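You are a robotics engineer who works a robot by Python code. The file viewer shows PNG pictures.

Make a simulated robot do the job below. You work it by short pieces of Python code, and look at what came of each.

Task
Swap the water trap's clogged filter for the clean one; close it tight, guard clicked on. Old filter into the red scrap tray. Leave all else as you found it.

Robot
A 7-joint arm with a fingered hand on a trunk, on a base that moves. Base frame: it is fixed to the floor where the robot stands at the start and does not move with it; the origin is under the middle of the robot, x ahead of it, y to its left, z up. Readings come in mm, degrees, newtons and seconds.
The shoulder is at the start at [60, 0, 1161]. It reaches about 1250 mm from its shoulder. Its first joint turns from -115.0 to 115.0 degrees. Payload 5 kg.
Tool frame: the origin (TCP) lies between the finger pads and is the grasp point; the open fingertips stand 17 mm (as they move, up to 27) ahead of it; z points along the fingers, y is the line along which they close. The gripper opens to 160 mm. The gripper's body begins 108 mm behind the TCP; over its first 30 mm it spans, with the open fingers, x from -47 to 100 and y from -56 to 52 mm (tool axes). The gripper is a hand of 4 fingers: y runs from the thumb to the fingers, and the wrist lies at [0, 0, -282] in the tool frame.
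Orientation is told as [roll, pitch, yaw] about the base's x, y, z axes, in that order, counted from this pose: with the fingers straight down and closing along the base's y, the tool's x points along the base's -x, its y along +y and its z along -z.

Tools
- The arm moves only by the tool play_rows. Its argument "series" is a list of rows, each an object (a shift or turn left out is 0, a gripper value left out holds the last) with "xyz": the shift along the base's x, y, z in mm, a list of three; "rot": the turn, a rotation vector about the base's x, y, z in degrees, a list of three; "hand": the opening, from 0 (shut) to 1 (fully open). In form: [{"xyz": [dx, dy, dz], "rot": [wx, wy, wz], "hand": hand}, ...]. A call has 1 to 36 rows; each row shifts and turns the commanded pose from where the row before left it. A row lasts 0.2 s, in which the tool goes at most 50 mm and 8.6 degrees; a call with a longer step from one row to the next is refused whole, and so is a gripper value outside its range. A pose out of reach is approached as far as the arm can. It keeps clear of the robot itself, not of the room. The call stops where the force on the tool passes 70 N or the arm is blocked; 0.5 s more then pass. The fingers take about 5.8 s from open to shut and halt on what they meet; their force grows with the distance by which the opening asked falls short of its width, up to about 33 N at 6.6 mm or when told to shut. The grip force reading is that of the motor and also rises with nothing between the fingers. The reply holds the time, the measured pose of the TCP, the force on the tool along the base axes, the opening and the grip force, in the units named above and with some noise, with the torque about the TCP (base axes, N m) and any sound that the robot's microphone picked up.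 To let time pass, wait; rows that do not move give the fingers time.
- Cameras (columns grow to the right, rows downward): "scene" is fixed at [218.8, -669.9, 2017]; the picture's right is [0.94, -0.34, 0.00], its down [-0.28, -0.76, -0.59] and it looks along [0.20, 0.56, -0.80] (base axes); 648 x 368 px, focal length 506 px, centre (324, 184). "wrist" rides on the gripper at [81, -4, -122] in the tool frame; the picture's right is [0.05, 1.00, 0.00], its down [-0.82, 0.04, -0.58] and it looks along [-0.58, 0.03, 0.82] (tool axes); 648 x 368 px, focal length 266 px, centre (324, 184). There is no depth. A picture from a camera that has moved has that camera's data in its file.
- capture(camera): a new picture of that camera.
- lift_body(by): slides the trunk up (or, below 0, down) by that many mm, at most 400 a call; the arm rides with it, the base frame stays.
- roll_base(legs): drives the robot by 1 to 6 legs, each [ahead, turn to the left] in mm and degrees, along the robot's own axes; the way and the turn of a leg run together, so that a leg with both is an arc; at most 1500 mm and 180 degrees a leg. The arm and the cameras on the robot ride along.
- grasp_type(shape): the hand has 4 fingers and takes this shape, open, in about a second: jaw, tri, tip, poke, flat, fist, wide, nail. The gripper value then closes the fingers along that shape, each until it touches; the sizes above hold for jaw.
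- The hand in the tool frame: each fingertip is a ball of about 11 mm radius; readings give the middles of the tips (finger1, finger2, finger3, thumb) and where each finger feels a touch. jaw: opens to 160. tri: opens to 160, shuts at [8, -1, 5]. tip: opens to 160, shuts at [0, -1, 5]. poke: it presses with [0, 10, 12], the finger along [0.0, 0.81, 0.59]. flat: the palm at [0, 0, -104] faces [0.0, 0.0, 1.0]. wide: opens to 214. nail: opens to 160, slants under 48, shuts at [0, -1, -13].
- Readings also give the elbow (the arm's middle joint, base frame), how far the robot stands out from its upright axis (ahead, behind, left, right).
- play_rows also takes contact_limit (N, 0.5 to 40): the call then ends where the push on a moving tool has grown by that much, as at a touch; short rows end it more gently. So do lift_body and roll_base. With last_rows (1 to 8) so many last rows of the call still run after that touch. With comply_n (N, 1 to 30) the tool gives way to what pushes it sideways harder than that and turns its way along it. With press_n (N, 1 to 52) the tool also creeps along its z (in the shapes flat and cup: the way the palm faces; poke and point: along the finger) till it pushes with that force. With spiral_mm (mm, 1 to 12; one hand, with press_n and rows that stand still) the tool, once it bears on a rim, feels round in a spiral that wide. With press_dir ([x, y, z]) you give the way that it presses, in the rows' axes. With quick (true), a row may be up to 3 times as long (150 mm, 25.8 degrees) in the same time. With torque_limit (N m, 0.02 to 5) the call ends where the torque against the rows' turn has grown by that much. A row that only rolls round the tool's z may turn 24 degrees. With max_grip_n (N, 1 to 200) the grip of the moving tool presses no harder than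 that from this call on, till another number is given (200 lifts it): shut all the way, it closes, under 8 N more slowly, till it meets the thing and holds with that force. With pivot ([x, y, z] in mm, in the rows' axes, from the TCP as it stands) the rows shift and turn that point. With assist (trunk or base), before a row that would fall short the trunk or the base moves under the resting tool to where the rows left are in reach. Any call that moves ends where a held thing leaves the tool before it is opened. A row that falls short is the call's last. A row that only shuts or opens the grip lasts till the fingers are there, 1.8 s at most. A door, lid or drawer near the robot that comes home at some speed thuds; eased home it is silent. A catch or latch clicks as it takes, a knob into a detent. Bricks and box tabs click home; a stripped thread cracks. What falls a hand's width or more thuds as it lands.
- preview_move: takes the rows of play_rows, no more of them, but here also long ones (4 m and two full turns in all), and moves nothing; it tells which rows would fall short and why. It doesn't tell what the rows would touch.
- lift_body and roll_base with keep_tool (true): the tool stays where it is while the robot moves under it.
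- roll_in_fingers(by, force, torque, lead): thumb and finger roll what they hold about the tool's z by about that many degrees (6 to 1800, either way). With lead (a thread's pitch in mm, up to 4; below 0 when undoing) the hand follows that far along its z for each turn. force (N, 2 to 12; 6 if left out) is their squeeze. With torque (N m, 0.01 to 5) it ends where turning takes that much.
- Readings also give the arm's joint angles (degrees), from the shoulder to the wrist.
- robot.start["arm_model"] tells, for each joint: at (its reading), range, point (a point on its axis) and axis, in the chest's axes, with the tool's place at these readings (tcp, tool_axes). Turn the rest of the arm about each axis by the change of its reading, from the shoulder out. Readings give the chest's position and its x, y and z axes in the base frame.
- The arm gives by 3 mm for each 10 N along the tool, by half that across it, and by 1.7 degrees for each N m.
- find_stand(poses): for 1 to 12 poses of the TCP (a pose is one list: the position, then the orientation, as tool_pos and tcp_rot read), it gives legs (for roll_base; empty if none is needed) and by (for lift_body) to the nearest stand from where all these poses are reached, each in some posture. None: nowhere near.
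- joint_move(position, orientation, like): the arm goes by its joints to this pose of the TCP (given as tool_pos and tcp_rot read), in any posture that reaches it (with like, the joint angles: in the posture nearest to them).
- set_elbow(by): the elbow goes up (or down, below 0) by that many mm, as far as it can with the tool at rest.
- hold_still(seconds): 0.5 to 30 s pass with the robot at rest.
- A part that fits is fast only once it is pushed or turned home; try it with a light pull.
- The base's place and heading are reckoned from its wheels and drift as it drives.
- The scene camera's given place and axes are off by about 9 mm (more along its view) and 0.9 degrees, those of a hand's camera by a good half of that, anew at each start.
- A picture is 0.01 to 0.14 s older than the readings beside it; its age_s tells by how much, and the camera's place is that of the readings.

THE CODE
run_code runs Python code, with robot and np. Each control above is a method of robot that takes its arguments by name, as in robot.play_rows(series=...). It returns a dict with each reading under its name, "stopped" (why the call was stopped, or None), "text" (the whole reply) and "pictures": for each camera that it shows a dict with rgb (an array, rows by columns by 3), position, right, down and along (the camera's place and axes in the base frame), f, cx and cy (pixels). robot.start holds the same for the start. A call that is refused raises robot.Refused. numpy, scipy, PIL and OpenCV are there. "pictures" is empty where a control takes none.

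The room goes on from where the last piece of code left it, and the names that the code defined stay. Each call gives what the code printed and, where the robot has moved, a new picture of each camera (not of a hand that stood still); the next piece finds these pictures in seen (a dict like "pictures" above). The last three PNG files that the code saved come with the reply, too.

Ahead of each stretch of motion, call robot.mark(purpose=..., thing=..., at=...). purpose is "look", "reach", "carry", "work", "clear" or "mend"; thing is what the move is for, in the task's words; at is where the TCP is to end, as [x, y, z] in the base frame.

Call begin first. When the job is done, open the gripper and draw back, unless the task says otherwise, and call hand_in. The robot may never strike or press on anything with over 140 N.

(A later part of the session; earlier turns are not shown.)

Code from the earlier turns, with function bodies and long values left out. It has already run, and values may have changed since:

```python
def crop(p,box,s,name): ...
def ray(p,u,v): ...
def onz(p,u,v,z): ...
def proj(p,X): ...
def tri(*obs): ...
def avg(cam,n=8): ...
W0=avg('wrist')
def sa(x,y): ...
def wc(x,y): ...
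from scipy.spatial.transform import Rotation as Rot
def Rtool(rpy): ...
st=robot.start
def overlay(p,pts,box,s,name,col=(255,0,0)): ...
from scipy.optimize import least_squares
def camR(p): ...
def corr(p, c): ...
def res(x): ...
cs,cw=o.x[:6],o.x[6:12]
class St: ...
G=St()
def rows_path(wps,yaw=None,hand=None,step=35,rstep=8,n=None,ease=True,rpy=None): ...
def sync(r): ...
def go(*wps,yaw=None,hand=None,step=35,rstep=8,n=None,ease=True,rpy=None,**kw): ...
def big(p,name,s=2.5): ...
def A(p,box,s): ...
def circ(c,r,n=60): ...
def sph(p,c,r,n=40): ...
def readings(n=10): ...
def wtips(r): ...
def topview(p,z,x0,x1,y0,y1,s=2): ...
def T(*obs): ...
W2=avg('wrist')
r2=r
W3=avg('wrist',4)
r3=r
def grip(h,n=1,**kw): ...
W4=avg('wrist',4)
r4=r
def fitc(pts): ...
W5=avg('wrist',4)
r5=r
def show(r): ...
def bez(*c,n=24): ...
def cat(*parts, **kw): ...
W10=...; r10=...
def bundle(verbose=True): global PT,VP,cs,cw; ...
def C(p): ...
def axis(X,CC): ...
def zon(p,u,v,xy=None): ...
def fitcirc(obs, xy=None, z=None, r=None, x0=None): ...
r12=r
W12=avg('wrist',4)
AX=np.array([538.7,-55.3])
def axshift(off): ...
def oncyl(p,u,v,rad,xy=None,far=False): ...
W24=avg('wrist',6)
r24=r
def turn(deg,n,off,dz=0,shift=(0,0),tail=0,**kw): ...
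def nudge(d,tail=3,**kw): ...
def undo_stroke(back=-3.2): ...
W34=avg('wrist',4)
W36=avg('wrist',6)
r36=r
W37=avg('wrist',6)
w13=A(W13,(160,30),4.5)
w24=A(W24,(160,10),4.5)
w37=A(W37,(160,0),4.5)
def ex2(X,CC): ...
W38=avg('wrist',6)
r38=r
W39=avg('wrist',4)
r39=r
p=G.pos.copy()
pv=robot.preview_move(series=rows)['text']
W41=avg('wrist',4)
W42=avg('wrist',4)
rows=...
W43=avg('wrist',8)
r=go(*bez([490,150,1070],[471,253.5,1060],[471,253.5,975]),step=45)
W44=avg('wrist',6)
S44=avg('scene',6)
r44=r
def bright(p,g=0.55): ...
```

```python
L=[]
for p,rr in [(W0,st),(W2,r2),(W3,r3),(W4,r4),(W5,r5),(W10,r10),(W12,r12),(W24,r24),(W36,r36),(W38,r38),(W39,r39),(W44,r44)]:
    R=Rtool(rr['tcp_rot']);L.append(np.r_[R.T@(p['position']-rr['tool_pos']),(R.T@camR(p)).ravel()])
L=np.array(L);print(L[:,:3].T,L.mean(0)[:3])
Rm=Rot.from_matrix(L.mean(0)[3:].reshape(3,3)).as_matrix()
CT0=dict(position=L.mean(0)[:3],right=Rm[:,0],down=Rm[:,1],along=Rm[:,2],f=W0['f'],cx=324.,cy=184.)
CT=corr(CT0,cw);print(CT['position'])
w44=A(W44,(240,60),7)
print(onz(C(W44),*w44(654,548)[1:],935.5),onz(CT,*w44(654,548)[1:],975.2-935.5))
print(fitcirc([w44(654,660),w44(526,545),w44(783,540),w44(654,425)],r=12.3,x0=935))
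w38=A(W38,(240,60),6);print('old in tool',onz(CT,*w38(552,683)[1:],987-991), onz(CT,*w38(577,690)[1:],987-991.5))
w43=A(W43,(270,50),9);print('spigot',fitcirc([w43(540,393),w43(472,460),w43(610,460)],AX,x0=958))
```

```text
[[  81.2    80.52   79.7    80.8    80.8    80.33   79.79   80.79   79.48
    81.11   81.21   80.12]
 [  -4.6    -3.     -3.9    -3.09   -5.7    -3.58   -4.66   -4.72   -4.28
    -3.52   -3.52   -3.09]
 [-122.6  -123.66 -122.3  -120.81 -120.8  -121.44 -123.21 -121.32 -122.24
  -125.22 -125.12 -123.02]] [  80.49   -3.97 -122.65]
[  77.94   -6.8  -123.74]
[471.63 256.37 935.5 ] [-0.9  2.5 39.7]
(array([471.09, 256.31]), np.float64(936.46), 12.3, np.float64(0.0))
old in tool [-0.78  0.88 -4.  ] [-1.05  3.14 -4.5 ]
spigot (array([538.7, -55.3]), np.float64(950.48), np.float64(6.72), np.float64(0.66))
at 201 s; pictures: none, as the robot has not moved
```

```python
r=go([471.8,253.5,928.5],step=20,hand=0.22)
W45=avg('wrist',4)
r=grip(0.07,2,max_grip_n=8);FZ=r['tool_pos'][2]
W46=avg('wrist',4)
crop(W45,(260,90,400,210),8,'a.png');crop(W46,(260,90,400,210),8,'b.png')
```

```text
{'stopped': None, 'clock': 202.1, 'tool_pos': [471.9, 254.7, 926.9], 'tcp_rot': [0.1, 0.1, 3.9], 'contact_force': [0.9, -0.2, 0.1], 'torque': [-0.01, -0.04, -0.04], 'opening': 36.1, 'gripper_force': 0.1}
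    fingertips: [[30.1, 29.4, 5.5], [-0.3, 27.5, 6.5], [-30.3, 27.8, 5.6], [0.3, -29.7, 3.4]] | joint angles: [7.0, 30.8, 45.3, 129.8, -40.3, 34.3, -25.1] | joints allow a turn about the tool's z of: [300.0, -170.0]
{'stopped': None, 'clock': 203.5, 'tool_pos': [472.0, 254.6, 927.3], 'tcp_rot': [0.1, 0.1, 3.9], 'contact_force': [0.2, -1.1, 0.7], 'torque': [0.01, 0.02, 0.02], 'opening': 19.6, 'gripper_force': 7.9}
    mean force: [-0.07, -0.16, 0.5] | fingertips: [[29.8, 17.4, 5.1], [-0.9, 21.7, 7.3], [-29.7, 15.4, 4.7], [-0.1, -20.4, 3.4]] | touch: [-, [1.7, 13.3, 7.2], -, [1.6, -10.8, 4.0]] | joint angles: [7.1, 30.8, 45.4, 129.8, -40.2, 34.3, -25.1] | joints allow a turn about the tool's z of: [300.0, -170.0]
at 204 s; pictures: scene, wrist, a.png, b.png
```

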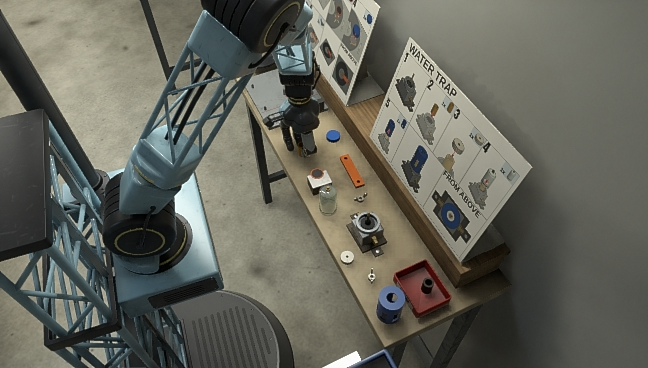

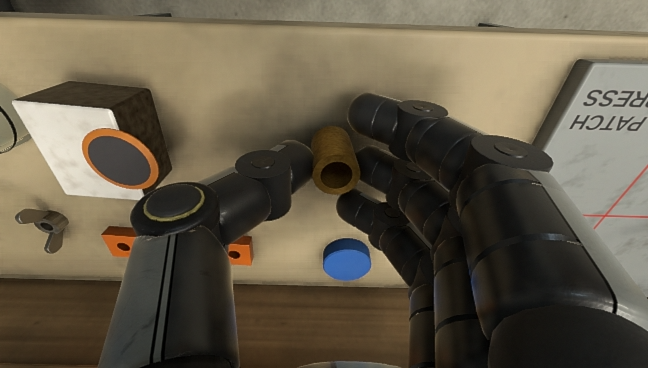

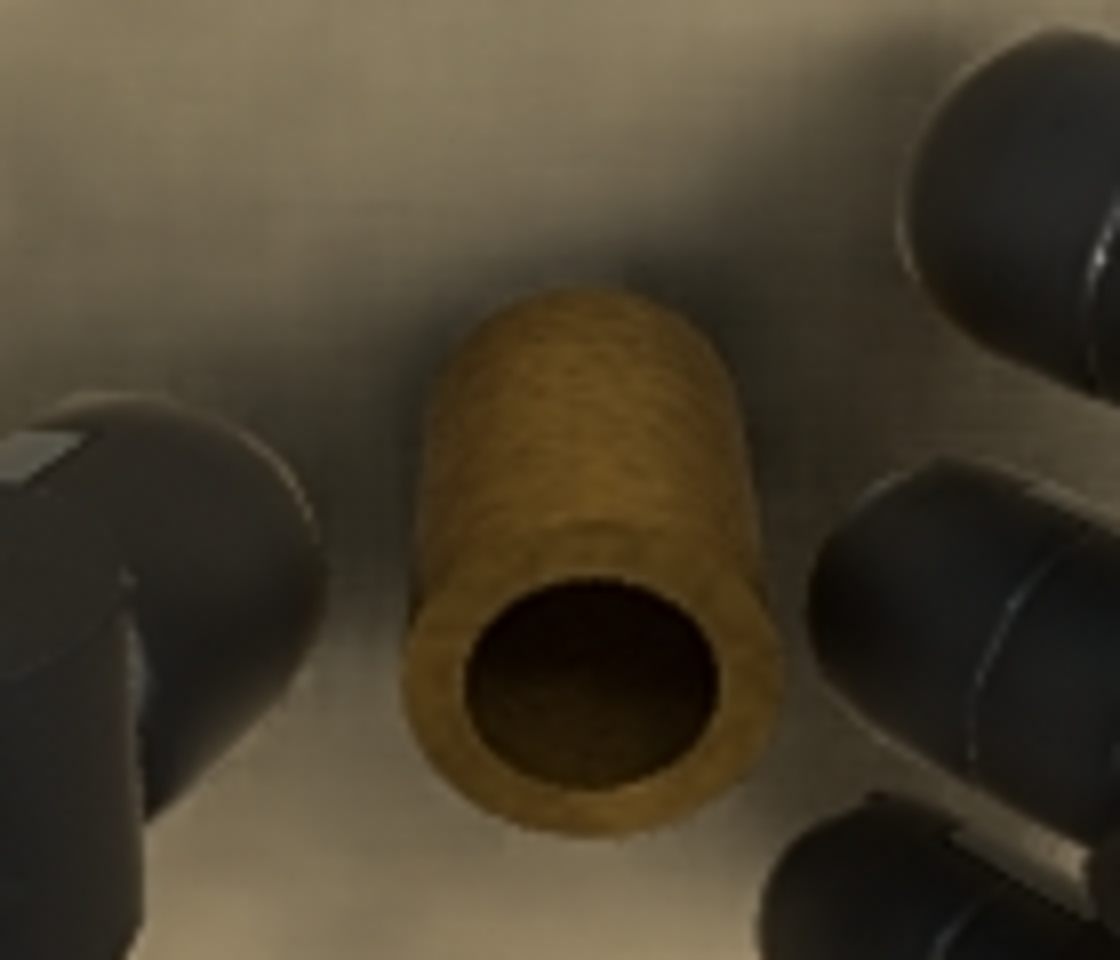

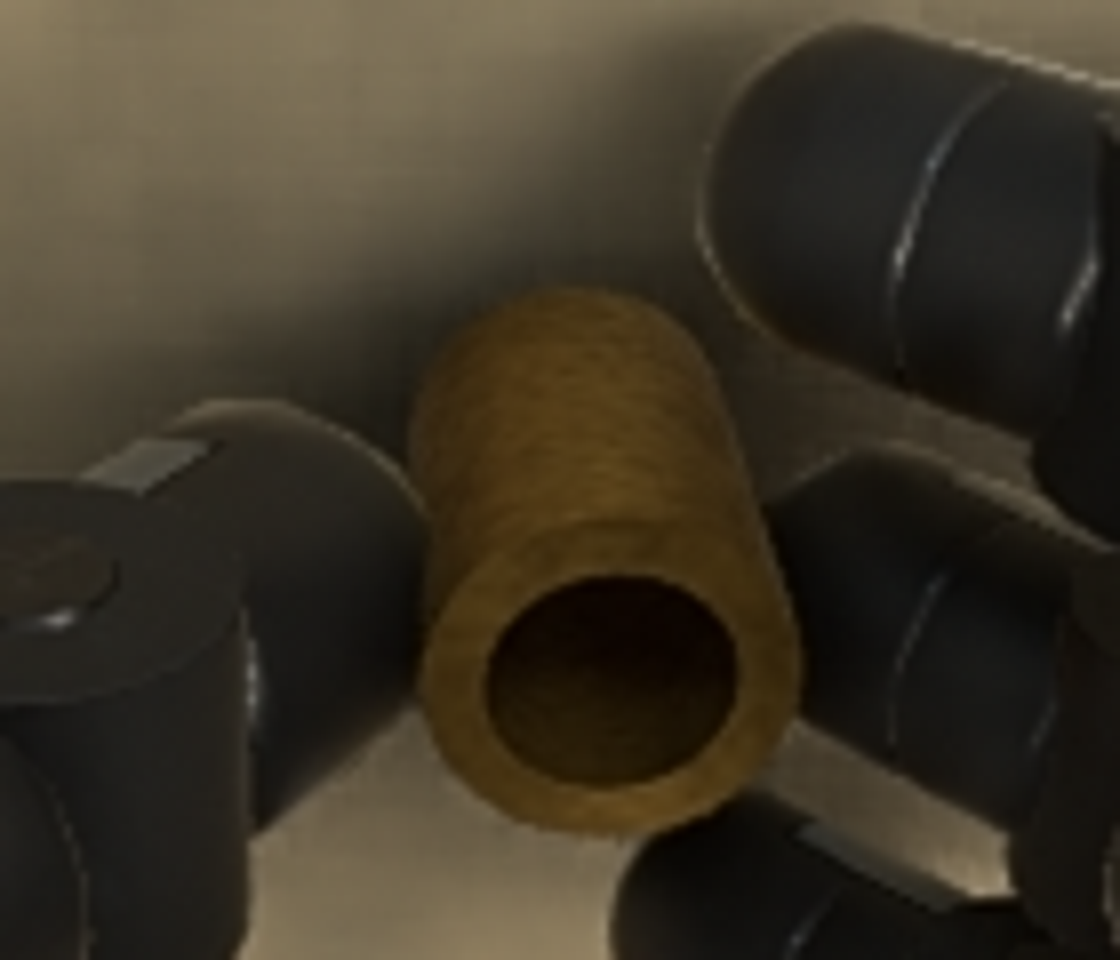

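```python
robot.mark(purpose='carry',thing='clean filter',at=[540.1,-57.5,983])
rows=cat(dict(wps=[[471.8,253.5,950]],n=2,ease=False),dict(bez=[[472,253,1090],[510,120,1075],[540.1,-57.5,1090],[540.1,-57.5,1036]],rpy=[4.3,0,4],step=42))
r=robot.play_rows(series=rows);show(r);r47=r
W47=avg('wrist',6);crop(bright(W47,.75),(240,40,420,210),7,'a.png');crop(W47,(260,90,400,210),8,'b.png')
```

```text
{'stopped': None, 'clock': 207.0, 'tool_pos': [541.4, -58.5, 1037.8], 'tcp_rot': [4.5, 0.0, 3.9], 'contact_force': [0.6, 0.1, 0.1], 'torque': [0.0, 0.02, -0.01], 'opening': 18.1, 'gripper_force': 7.8}
    fingertips: [[29.7, 16.2, 5.0], [-0.9, 21.7, 7.3], [-30.2, 15.3, 5.3], [0.3, -20.8, 3.8]] | touch: [-, [1.1, 14.2, 6.2], -, [0.6, -11.0, 4.9]] | joint angles: [54.1, 19.0, 51.1, 126.0, -15.0, 43.4, -87.4] | joints allow a turn about the tool's z of: [280.0, -130.0]
at 207 s; pictures: scene, wrist, a.png, b.png
```

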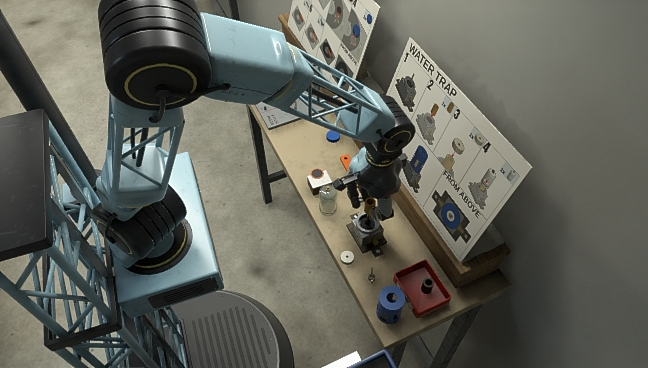

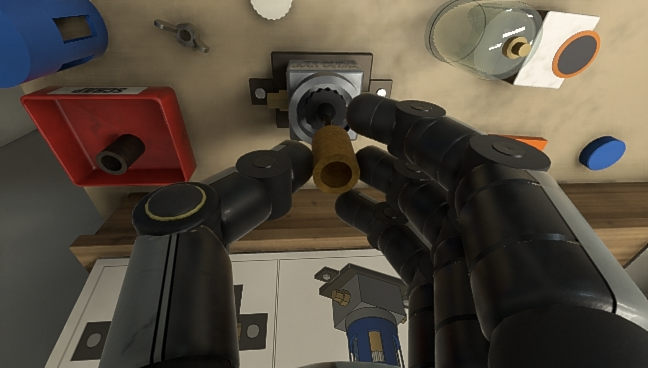

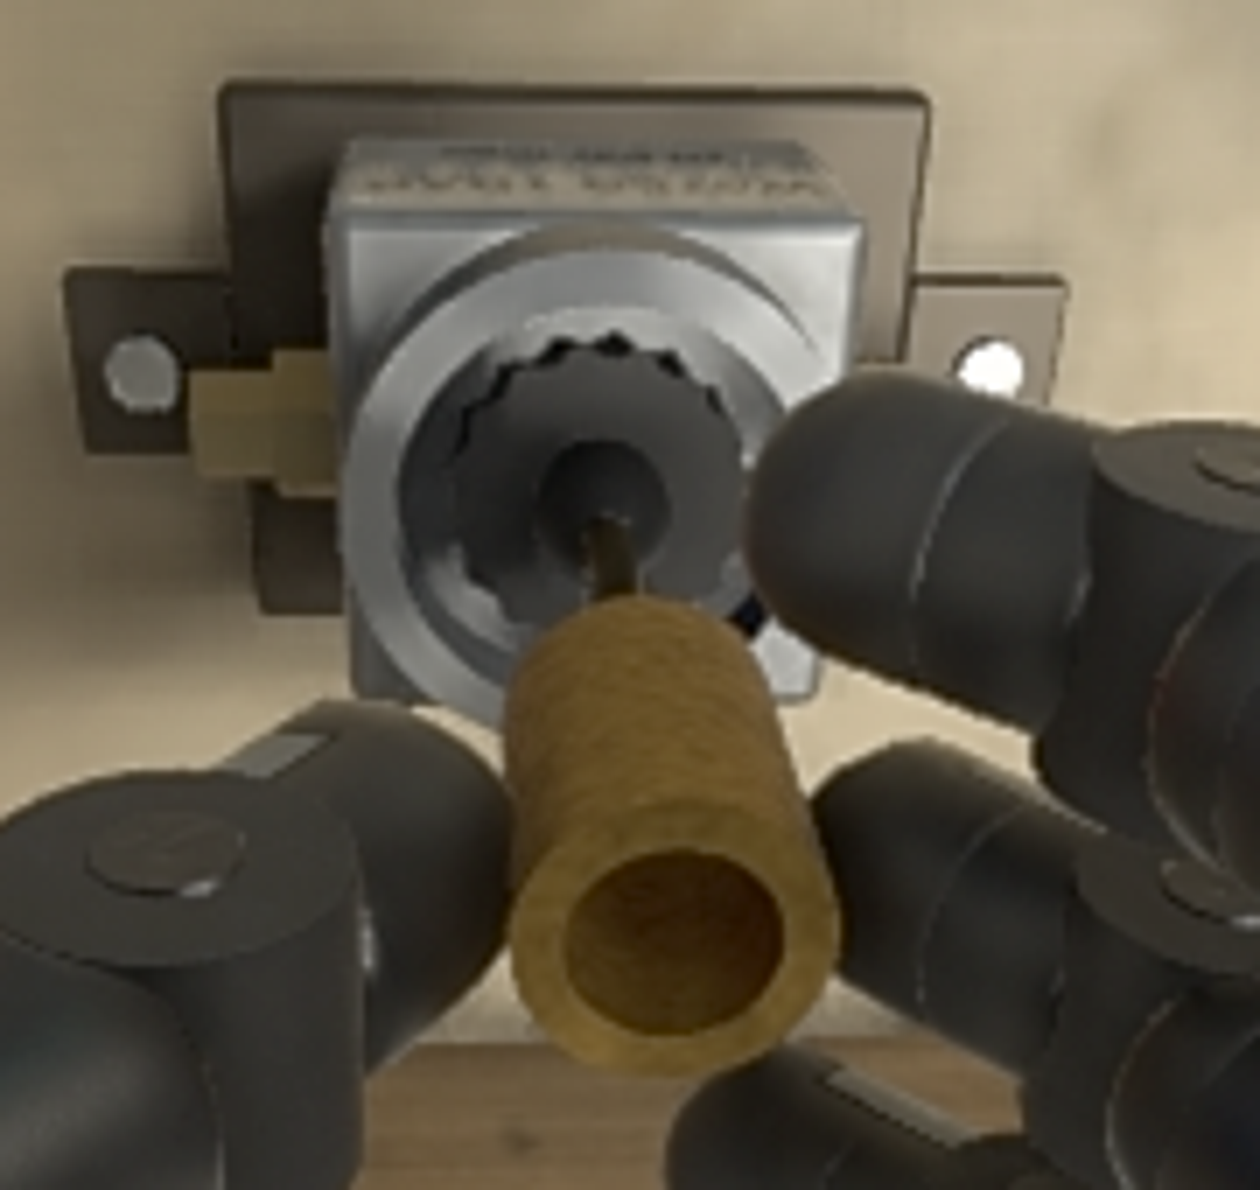

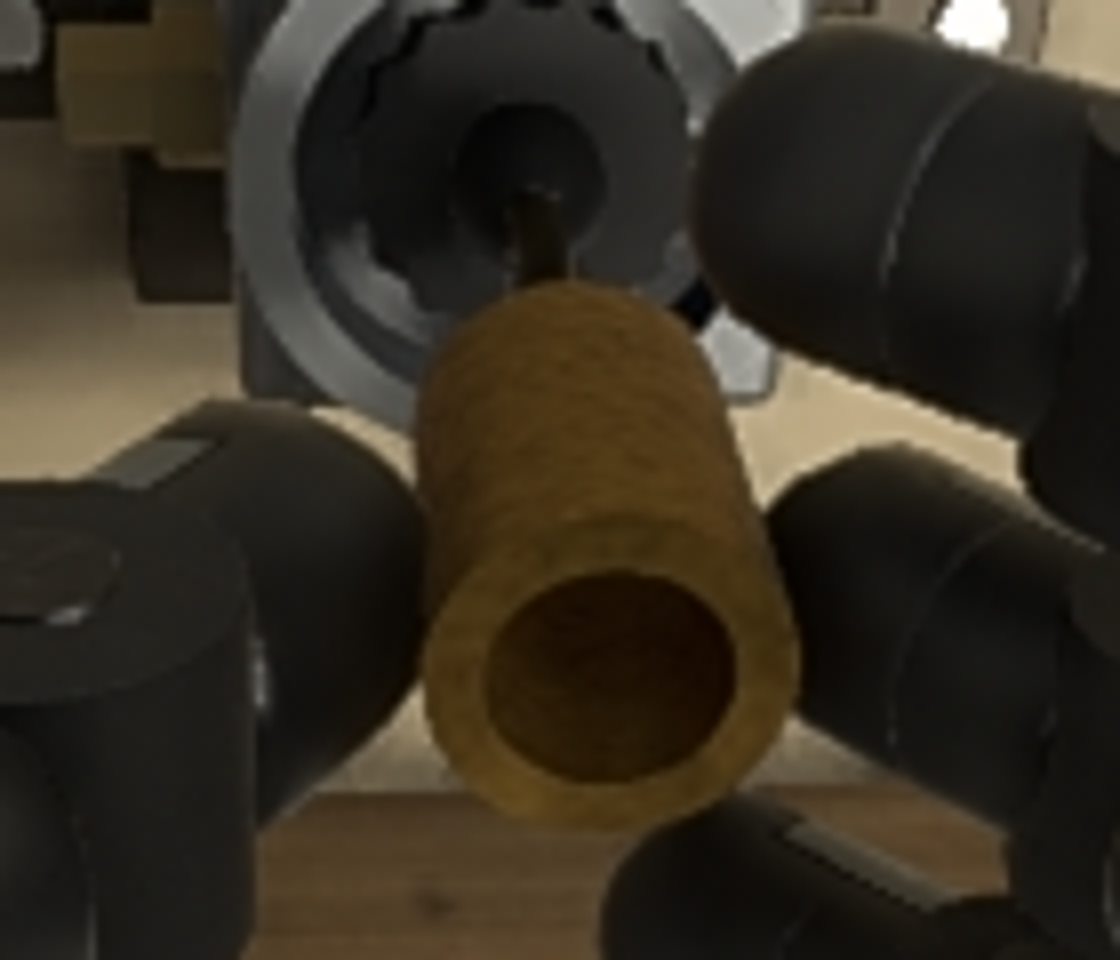

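```python
def pnp(p,obs,collar=()):
    base=corr(p,cw)
    def res(c):
        q=corr(base,c);r=list(c/[1,1,1,.08,.08,.08])
        for n,(pp,u,v) in obs: r+=list((proj(q,PT[n])-[u,v])/.35)
        for (pp,u,v) in collar: r.append((np.linalg.norm(onz(q,u,v,959.5)[:2]-AX)-29.0)/.25)
        return r
    o=least_squares(res,np.zeros(6));print('pnp',round(o.cost,1),camR(base)@o.x[:3],o.x[3:]);return corr(base,o.x)
def tcp_of(q):
    R=camR(q)@camR(CT).T;return q['position']-R@CT['position'],R
w47=A(W47,(240,40),7);w47b=A(W47,(260,90),8);w45=A(W45,(260,90),8)
q=pnp(W47,[('pl1',w47(932,103)),('pl2',w47(217,95)),('pl3',w47(260,613)),('boltn',w47(142,375)),('boltf',w47(989,375))],[w47(605,250),w47(339,520)])
t,R=tcp_of(q);print(t,G.pos)
def toolcirc(pts,z,rad):
    P_=np.array([onz(CT,u,v,z)[:2] for p,u,v in pts]);o=least_squares(lambda c:np.linalg.norm(P_-c,axis=1)-rad,[0,1]);return np.r_[o.x,z],o.fun.round(2)
a0=toolcirc([w45(465,683),w45(719,680),w45(592,578),w45(592,789)],-8.5,8.25);b0=toolcirc([w45(585,286),w45(470,330),w45(700,333),w45(424,415),w45(745,415)],26.5,12.3)
a=toolcirc([w47b(485,678),w47b(736,672),w47b(612,570),w47b(608,783)],-8.5,8.25);b=toolcirc([w47b(572,280),w47b(460,328),w47b(688,325),w47b(417,420),w47b(728,400)],26.5,12.3)
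print(a0,b0,a,b,sep='\n');print('top',t+R@a[0],'foot',t+R@b[0])
```

```text
pnp 2.9 [-0.48 -0.25 -0.73] [-0.02 -0.02  0.01]
[ 540.38  -58.49 1035.97] [ 540.1  -57.5 1036. ]
(array([ 0.97,  1.71, -8.5 ]), array([0.02, 0.02, 0.01, 0.02]))
(array([ 1.43,  1.74, 26.5 ]), array([-0.02,  0.05, -0.12,  0.24,  0.37]))
(array([ 1.58,  2.87, -8.5 ]), array([-0.1 , -0.1 ,  0.06,  0.05]))
(array([ 1.73,  0.95, 26.5 ]), array([ 0.11, -0.09, -0.03, -0.04, -0.09]))
top [ 538.66  -56.41 1044.67] foot [ 538.43  -55.59 1009.63]
at 207 s; pictures: none, as the robot has not moved
```

```python
r=go([540.3,-57.0,996],step=5,ease=False,contact_limit=3)
W48=avg('wrist',6);crop(bright(W48,.75),(240,40,420,210),7,'a.png')
```

```text
{'stopped': None, 'clock': 209.3, 'tool_pos': [539.3, -56.9, 996.4], 'tcp_rot': [4.4, -0.1, 3.9], 'contact_force': [-0.4, -0.4, -0.3], 'torque': [0.05, -0.02, -0.03], 'opening': 17.9, 'gripper_force': 8.3}
    fingertips: [[29.7, 16.2, 5.0], [-0.9, 21.7, 7.3], [-30.2, 15.3, 5.3], [0.3, -20.8, 3.8]] | touch: [-, [2.0, 13.7, 6.7], -, [0.9, -10.8, 4.1]] | joint angles: [51.0, 22.9, 48.4, 127.7, -20.2, 39.0, -82.8] | joints allow a turn about the tool's z of: [340.0, -130.0]
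at 209 s; pictures: scene, wrist, a.png
```

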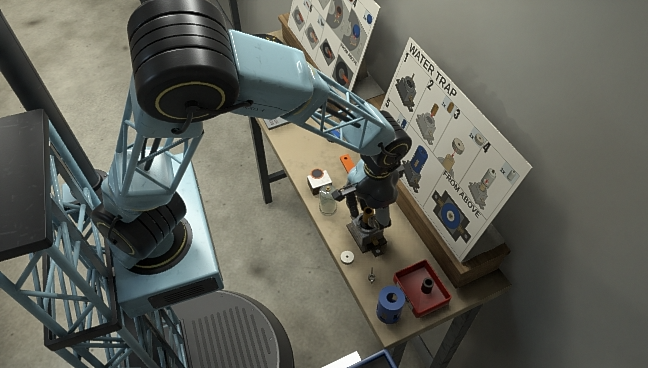

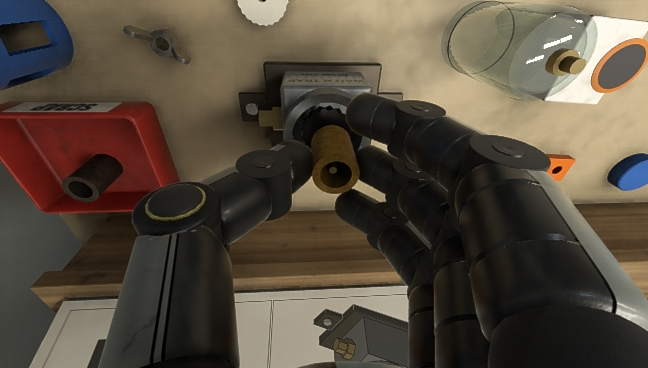

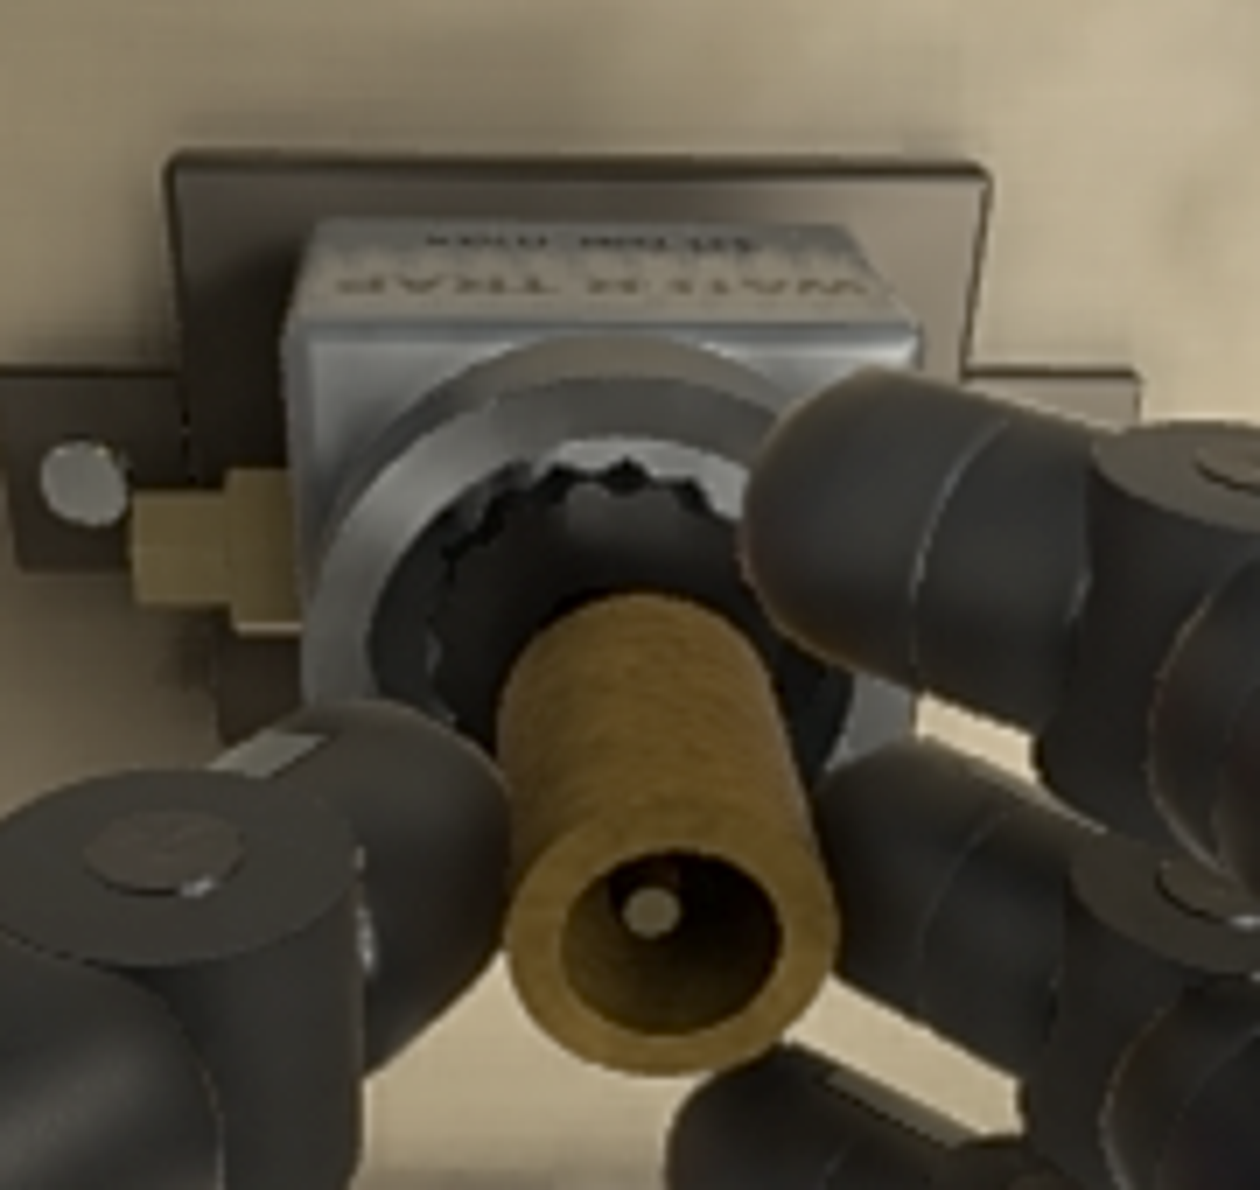

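```python
w48=A(W48,(240,40),7)
q=pnp(W48,[('pl1',w48(993,178)),('pl2',w48(163,167)),('boltn',w48(85,483)),('stud',w48(653,911))],[w48(615,376),w48(300,660)])
t,R=tcp_of(q);print(t,G.pos)
a=toolcirc([w48(561,943),w48(781,938),w48(672,848),w48(668,1035)],-8.5,8.25);b=toolcirc([w48(637,593),w48(540,635),w48(737,635),w48(498,720),w48(773,700)],26.5,12.3)
print(a,b);foot=t+R@b[0];print('top',t+R@a[0],'foot',foot)
d=AX-foot[:2]-[0.3,0];print(d)
if np.abs(d).max()<2.5:
    tgt=G.pos[:2]+d
    r=go([*tgt,993],[*tgt,978],step=1.5,ease=False,contact_limit=3)
    W49=avg('wrist',6);crop(bright(W49,.75),(240,40,420,210),7,'a.png')
```

```text
pnp 3.9 [-0.12 -0.48 -0.55] [-0.04 -0.02 -0.  ]
[539.73 -56.37 995.87] [540.3 -57.  996. ]
(array([ 1.6 ,  2.63, -8.5 ]), array([-0.09, -0.09,  0.08,  0.08])) (array([ 1.78,  0.47, 26.5 ]), array([ 0.21, -0.2 , -0.1 ,  0.09,  0.01]))
top [ 537.98  -54.51 1004.54] foot [537.81 -54.04 969.47]
[ 0.59 -1.26]
{'stopped': "stopped in row 12: the force on the tool changed by as much as was asked; the commanded pose now lies on the row's line, as far along as the tool got", 'clock': 212.2, 'tool_pos': [539.3, -57.7, 983.3], 'tcp_rot': [4.4, -0.1, 3.9], 'contact_force': [0.4, 0.2, 0.5], 'torque': [0.02, 0.01, 0.01], 'opening': 17.9, 'gripper_force': 8.7}
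    fingertips: [[29.7, 16.2, 5.0], [-0.9, 21.7, 7.3], [-30.2, 15.3, 5.3], [0.3, -20.8, 3.8]] | touch: [-, [1.7, 14.7, 6.7], -, [1.1, -10.9, 3.6]] | joint angles: [49.5, 24.3, 46.8, 128.1, -22.0, 37.4, -81.5] | joints allow a turn about the tool's z of: [340.0, -130.0] | stopped in row 12: the force on the tool changed by as much as was asked; the commanded pose now lies on the row's line, as far along as the tool got
at 212 s; pictures: scene, wrist, a.png
```

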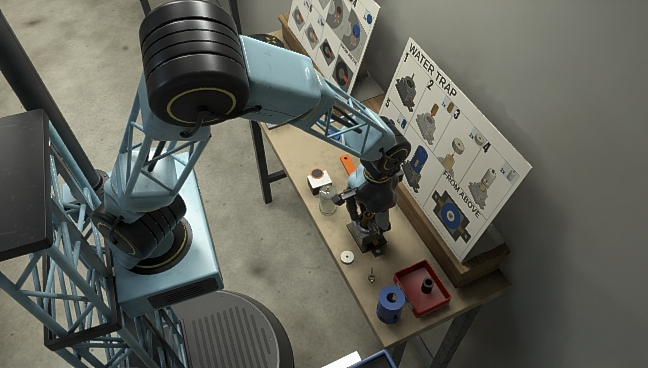

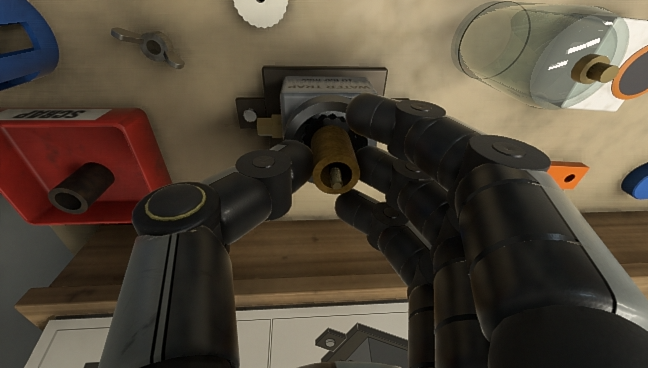

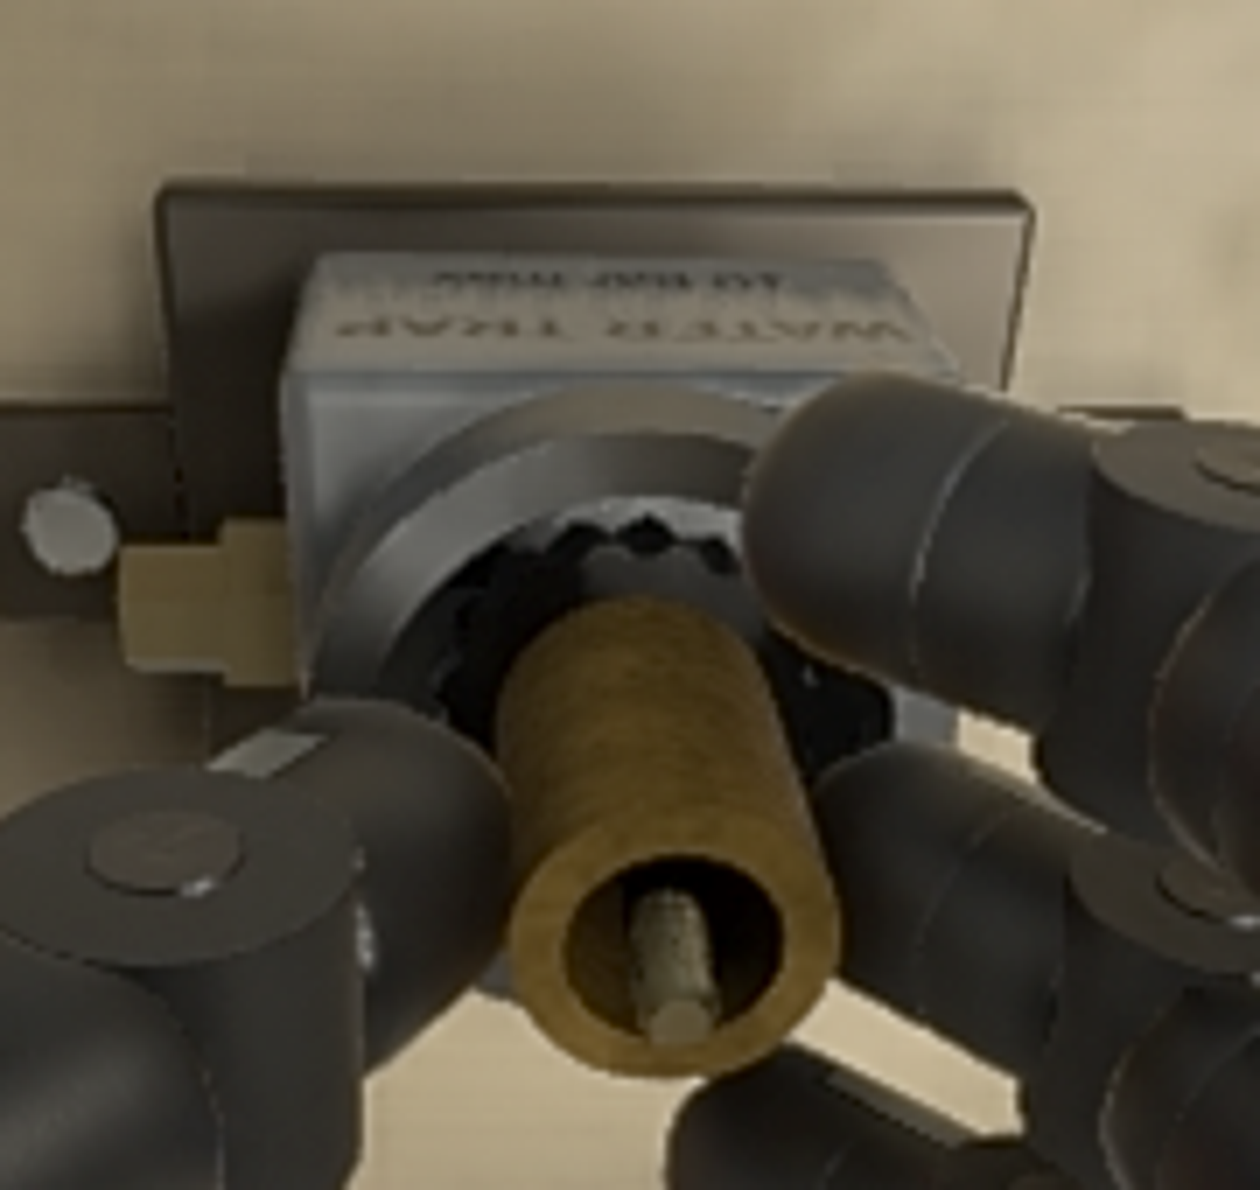

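```python
robot.mark(purpose='clear',thing='clean filter',at=[530,-65,1045])
r=grip(0.23,1)
r=go([539.6,-57.9,1015],[530,-64,1045],step=30)
W50=avg('wrist',6);crop(bright(W50,.75),(240,0,420,190),6.5,'a.png')
w36=A(W36,(240,60),7);NUT=onz(C(W36),*w36(672,724)[1:],912.5);print(NUT,onz(C(W37),*w37(535,7)[1:],912.5))
robot.mark(purpose='reach',thing='filter nut',at=[float(NUT[0]),float(NUT[1]),904])
r=robot.grasp_type(shape='nail');show(r)
r=go(*bez([480,-100,1055],[NUT[0]+.5,NUT[1]-1,1045],[NUT[0]+.5,NUT[1]-1,1015]),rpy=[0,0,36],hand=0.275,n=20)
W51=avg('wrist',6);S51=avg('scene',6);big(W51,'b.png',2.2);crop(S51,(290,140,420,290),7,'c.png')
```

```text
{'stopped': None, 'clock': 213.8, 'tool_pos': [539.3, -57.7, 983.2], 'tcp_rot': [4.4, -0.1, 3.9], 'contact_force': [-0.1, 0.8, 0.2], 'torque': [-0.01, 0.02, 0.02], 'opening': 36.8, 'gripper_force': 0.1}
    mean force: [0.03, 0.02, 0.13] | fingertips: [[30.0, 28.7, 5.8], [0.1, 28.6, 6.0], [-30.1, 29.5, 5.5], [0.8, -30.8, 4.1]] | joint angles: [49.5, 24.3, 46.7, 128.1, -22.0, 37.4, -81.5] | joints allow a turn about the tool's z of: [340.0, -130.0]
{'stopped': None, 'clock': 214.9, 'tool_pos': [530.6, -62.5, 1045.6], 'tcp_rot': [4.4, -0.1, 3.9], 'contact_force': [0.3, -1.2, 0.8], 'torque': [0.0, -0.01, -0.01], 'opening': 37.0, 'gripper_force': 0.0}
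    fingertips: [[30.0, 28.7, 5.8], [0.1, 28.6, 6.0], [-30.1, 29.5, 5.5], [0.8, -30.8, 4.1]] | joint angles: [56.8, 17.3, 53.0, 127.0, -13.6, 43.8, -89.1] | joints allow a turn about the tool's z of: [280.0, -130.0]
[ 469.11 -103.48  912.5 ] [ 469.21 -102.87  912.5 ]
{'stopped': None, 'clock': 215.8, 'tool_pos': [530.6, -62.6, 1045.4], 'tcp_rot': [4.4, -0.1, 3.9], 'contact_force': [1.1, -0.5, 1.0], 'torque': [-0.01, 0.0, 0.0], 'opening': 160.0, 'gripper_force': 0.0}
    fingertips: [[30.2, 120.1, -11.0], [-0.4, 90.0, 6.7], [-30.7, 114.5, -8.2], [0.6, -89.7, 5.4]] | joint angles: [56.8, 17.4, 52.9, 126.9, -13.7, 43.8, -89.1]
{'stopped': None, 'clock': 220.3, 'tool_pos': [471.0, -105.1, 1013.4], 'tcp_rot': [-0.4, 0.2, 36.1], 'contact_force': [0.0, 0.3, 0.0], 'torque': [0.05, -0.01, -0.03], 'opening': 46.4, 'gripper_force': 0.1}
    fingertips: [[30.3, 125.4, -15.2], [0.1, 32.8, -11.8], [-29.8, 124.5, -14.5], [-0.3, -35.1, -13.8]] | joint angles: [65.7, 15.5, 56.9, 135.5, -22.0, 37.9, -118.2] | joints allow a turn about the tool's z of: [310.0, -100.0]
at 220 s; pictures: scene, wrist, a.png, b.png, c.png
```

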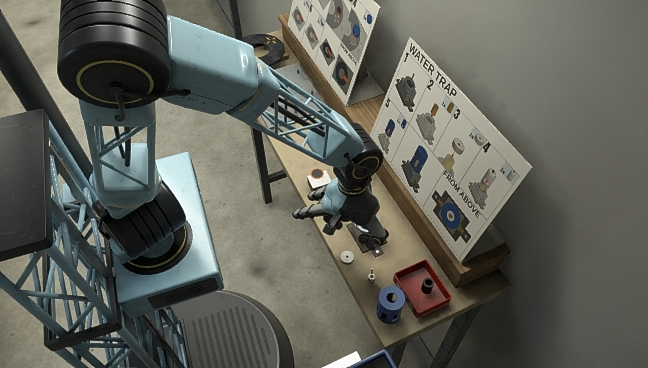

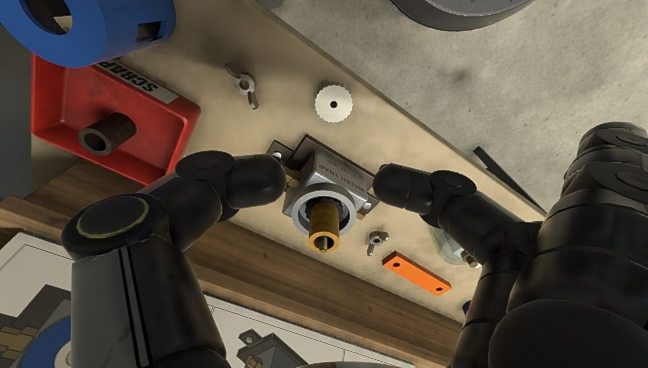

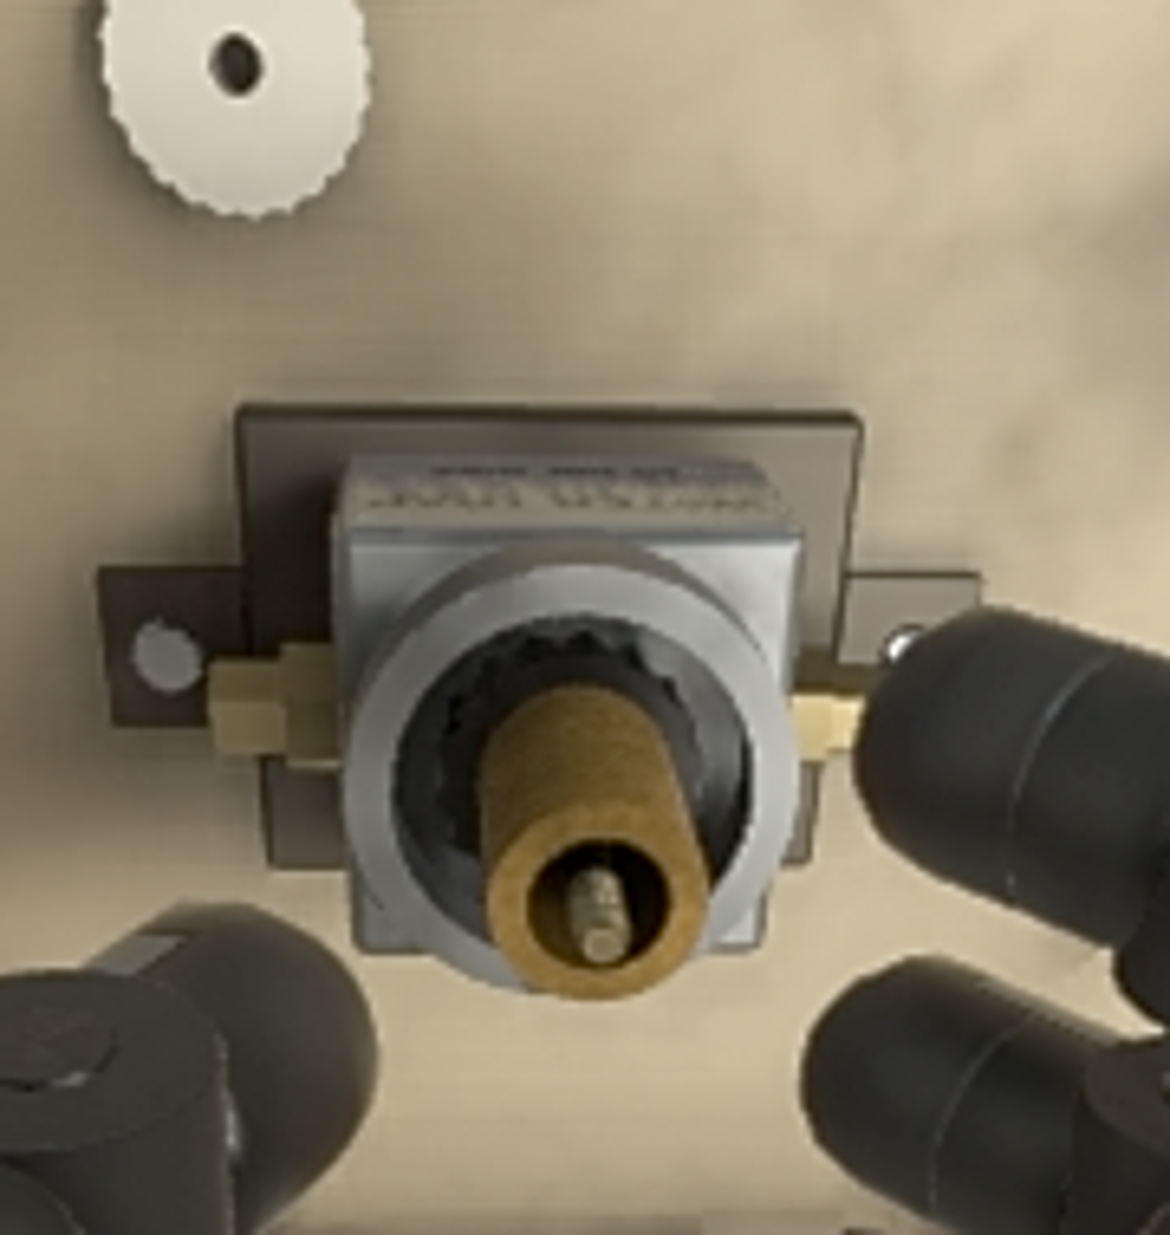

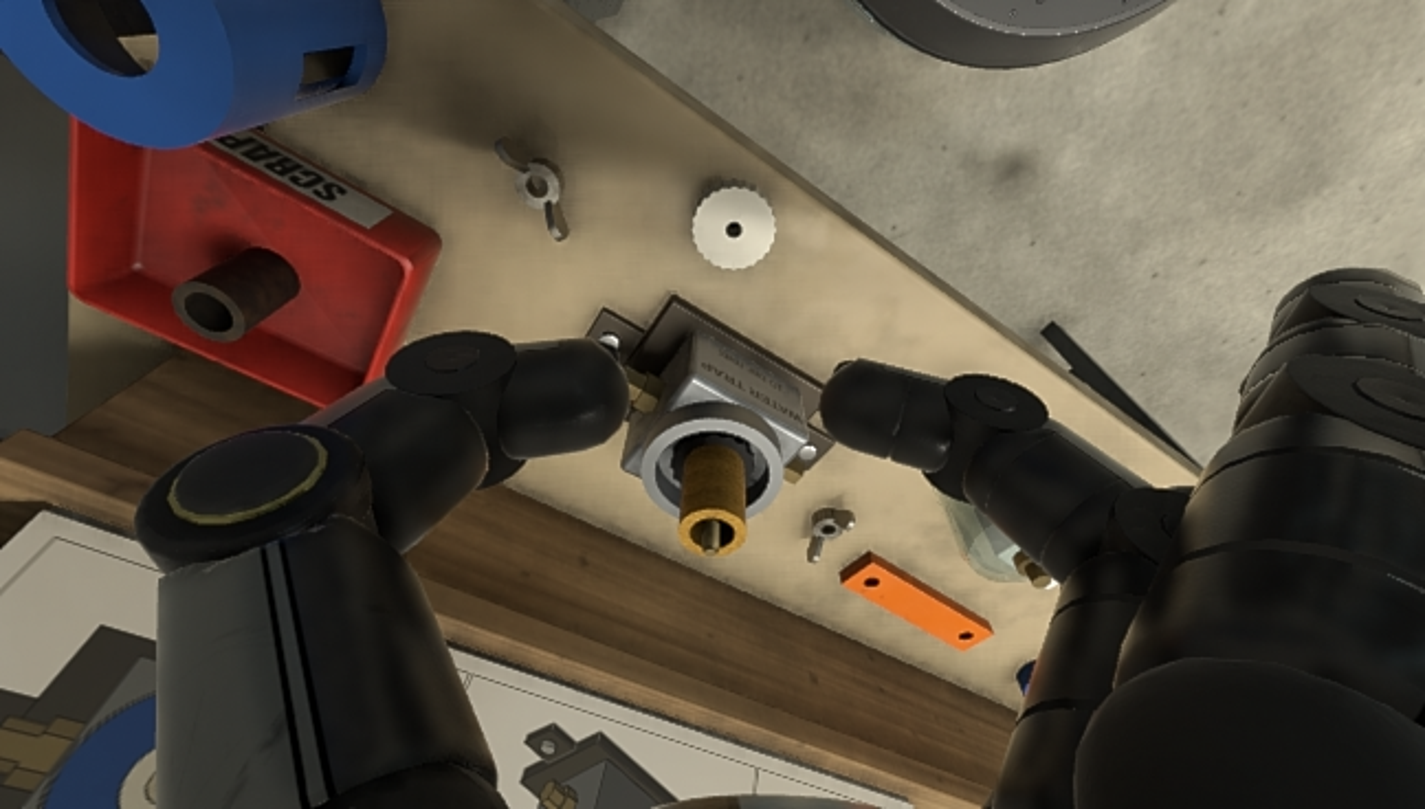

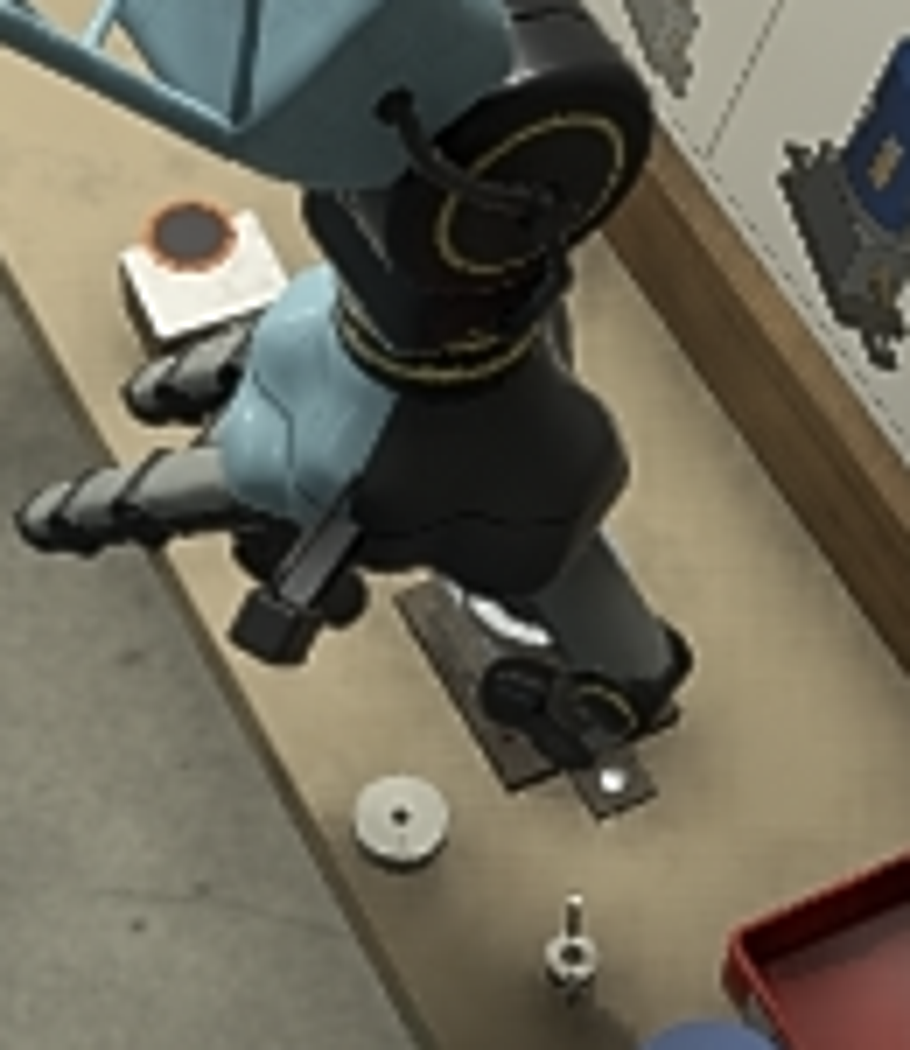

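```python
w51=A(W51,(0,0),2.2)
def onplane(p,u,v,ax,val):
    o,d=ray(p,u,v);return o+d*(val-o[ax])/d[ax]
for x in (12,14,16,18): print(x,'thumb DIP',onplane(CT,*w51(455,360)[1:],0,x),'disc top edge',onplane(CT,*w51(460,332)[1:],0,x),'left',onplane(CT,*w51(387,378)[1:],0,x),'right',onplane(CT,*w51(515,352)[1:],0,x))
print('finger DIP',onplane(CT,*w51(995,397)[1:],0,12),'knuckle',onplane(CT,*w51(248,480)[1:],0,18))
w34=A(W34,(160,30),4.5);w36f=A(W36,(0,0),1)
print('wing tip A',T(w24(222,238),w51(560,233),w37(236,249),w13(1360,197)))
print('wing tip B',T(w24(28,143),w51(503,147),w37(30,131),w34(75,430)))
print('tab',T(w24(427,356),w51(606,310),w37(431,384)))
print('nut',onz(C(W51),*w51(734,230)[1:],912.5))
```

```text
12 thumb DIP [ 12.   -57.39 -20.49] disc top edge [ 12.   -60.53  -8.82] left [ 12.   -67.7  -28.32] right [ 12.   -46.32 -16.06]
14 thumb DIP [ 14.   -55.86 -23.62] disc top edge [ 14.   -58.9  -12.31] left [ 14.   -65.85 -31.21] right [ 14.   -45.12 -19.33]
16 thumb DIP [ 16.   -54.32 -26.75] disc top edge [ 16.   -57.27 -15.79] left [ 16.   -64.01 -34.11] right [ 16.   -43.92 -22.59]
18 thumb DIP [ 18.   -52.79 -29.88] disc top edge [ 18.   -55.64 -19.28] left [ 18.   -62.16 -37.  ] right [ 18.   -42.73 -25.86]
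finger DIP [ 12.    54.59 -23.64] knuckle [ 18.   -69.12 -63.87]
wing tip A (array([ 511. , -154.4,  915.7]), [0.7, 1.2, 0.7, 0.1])
wing tip B (array([ 496.6, -185.4,  917.7]), [0.5, 1.4, 0.8, 0.4])
tab (array([ 532.8, -121.6,  905.8]), [0.7, 2.0, 1.3])
nut [ 467.18 -102.44  912.5 ]
at 220 s; pictures: none, as the robot has not moved
```

```python
G.R=Rot.from_euler('xyz',[-0.35,0.15,36.1],degrees=True)
r=go([469.3,-103.3,928],rpy=[0,0,62],hand=0.26,step=25);r52=r
W52=avg('wrist',6);crop(bright(W52,.75),(160,30,500,270),4.5,'a.png');crop(bright(W52,.75),(260,90,400,210),8,'b.png')
```

```text
{'stopped': None, 'clock': 221.7, 'tool_pos': [469.8, -102.5, 927.7], 'tcp_rot': [0.5, -0.1, 62.0], 'contact_force': [-0.9, 0.2, 0.1], 'torque': [-0.02, 0.01, 0.0], 'opening': 38.7, 'gripper_force': 0.2}
    fingertips: [[30.1, 120.6, -12.4], [-0.3, 27.7, -13.6], [-30.1, 120.7, -11.4], [-0.2, -34.5, -13.5]] | joint angles: [58.2, 27.8, 50.2, 137.9, -43.1, 31.2, -124.5] | joints allow a turn about the tool's z of: [360.0, -70.0]
at 222 s; pictures: scene, wrist, a.png, b.png
```

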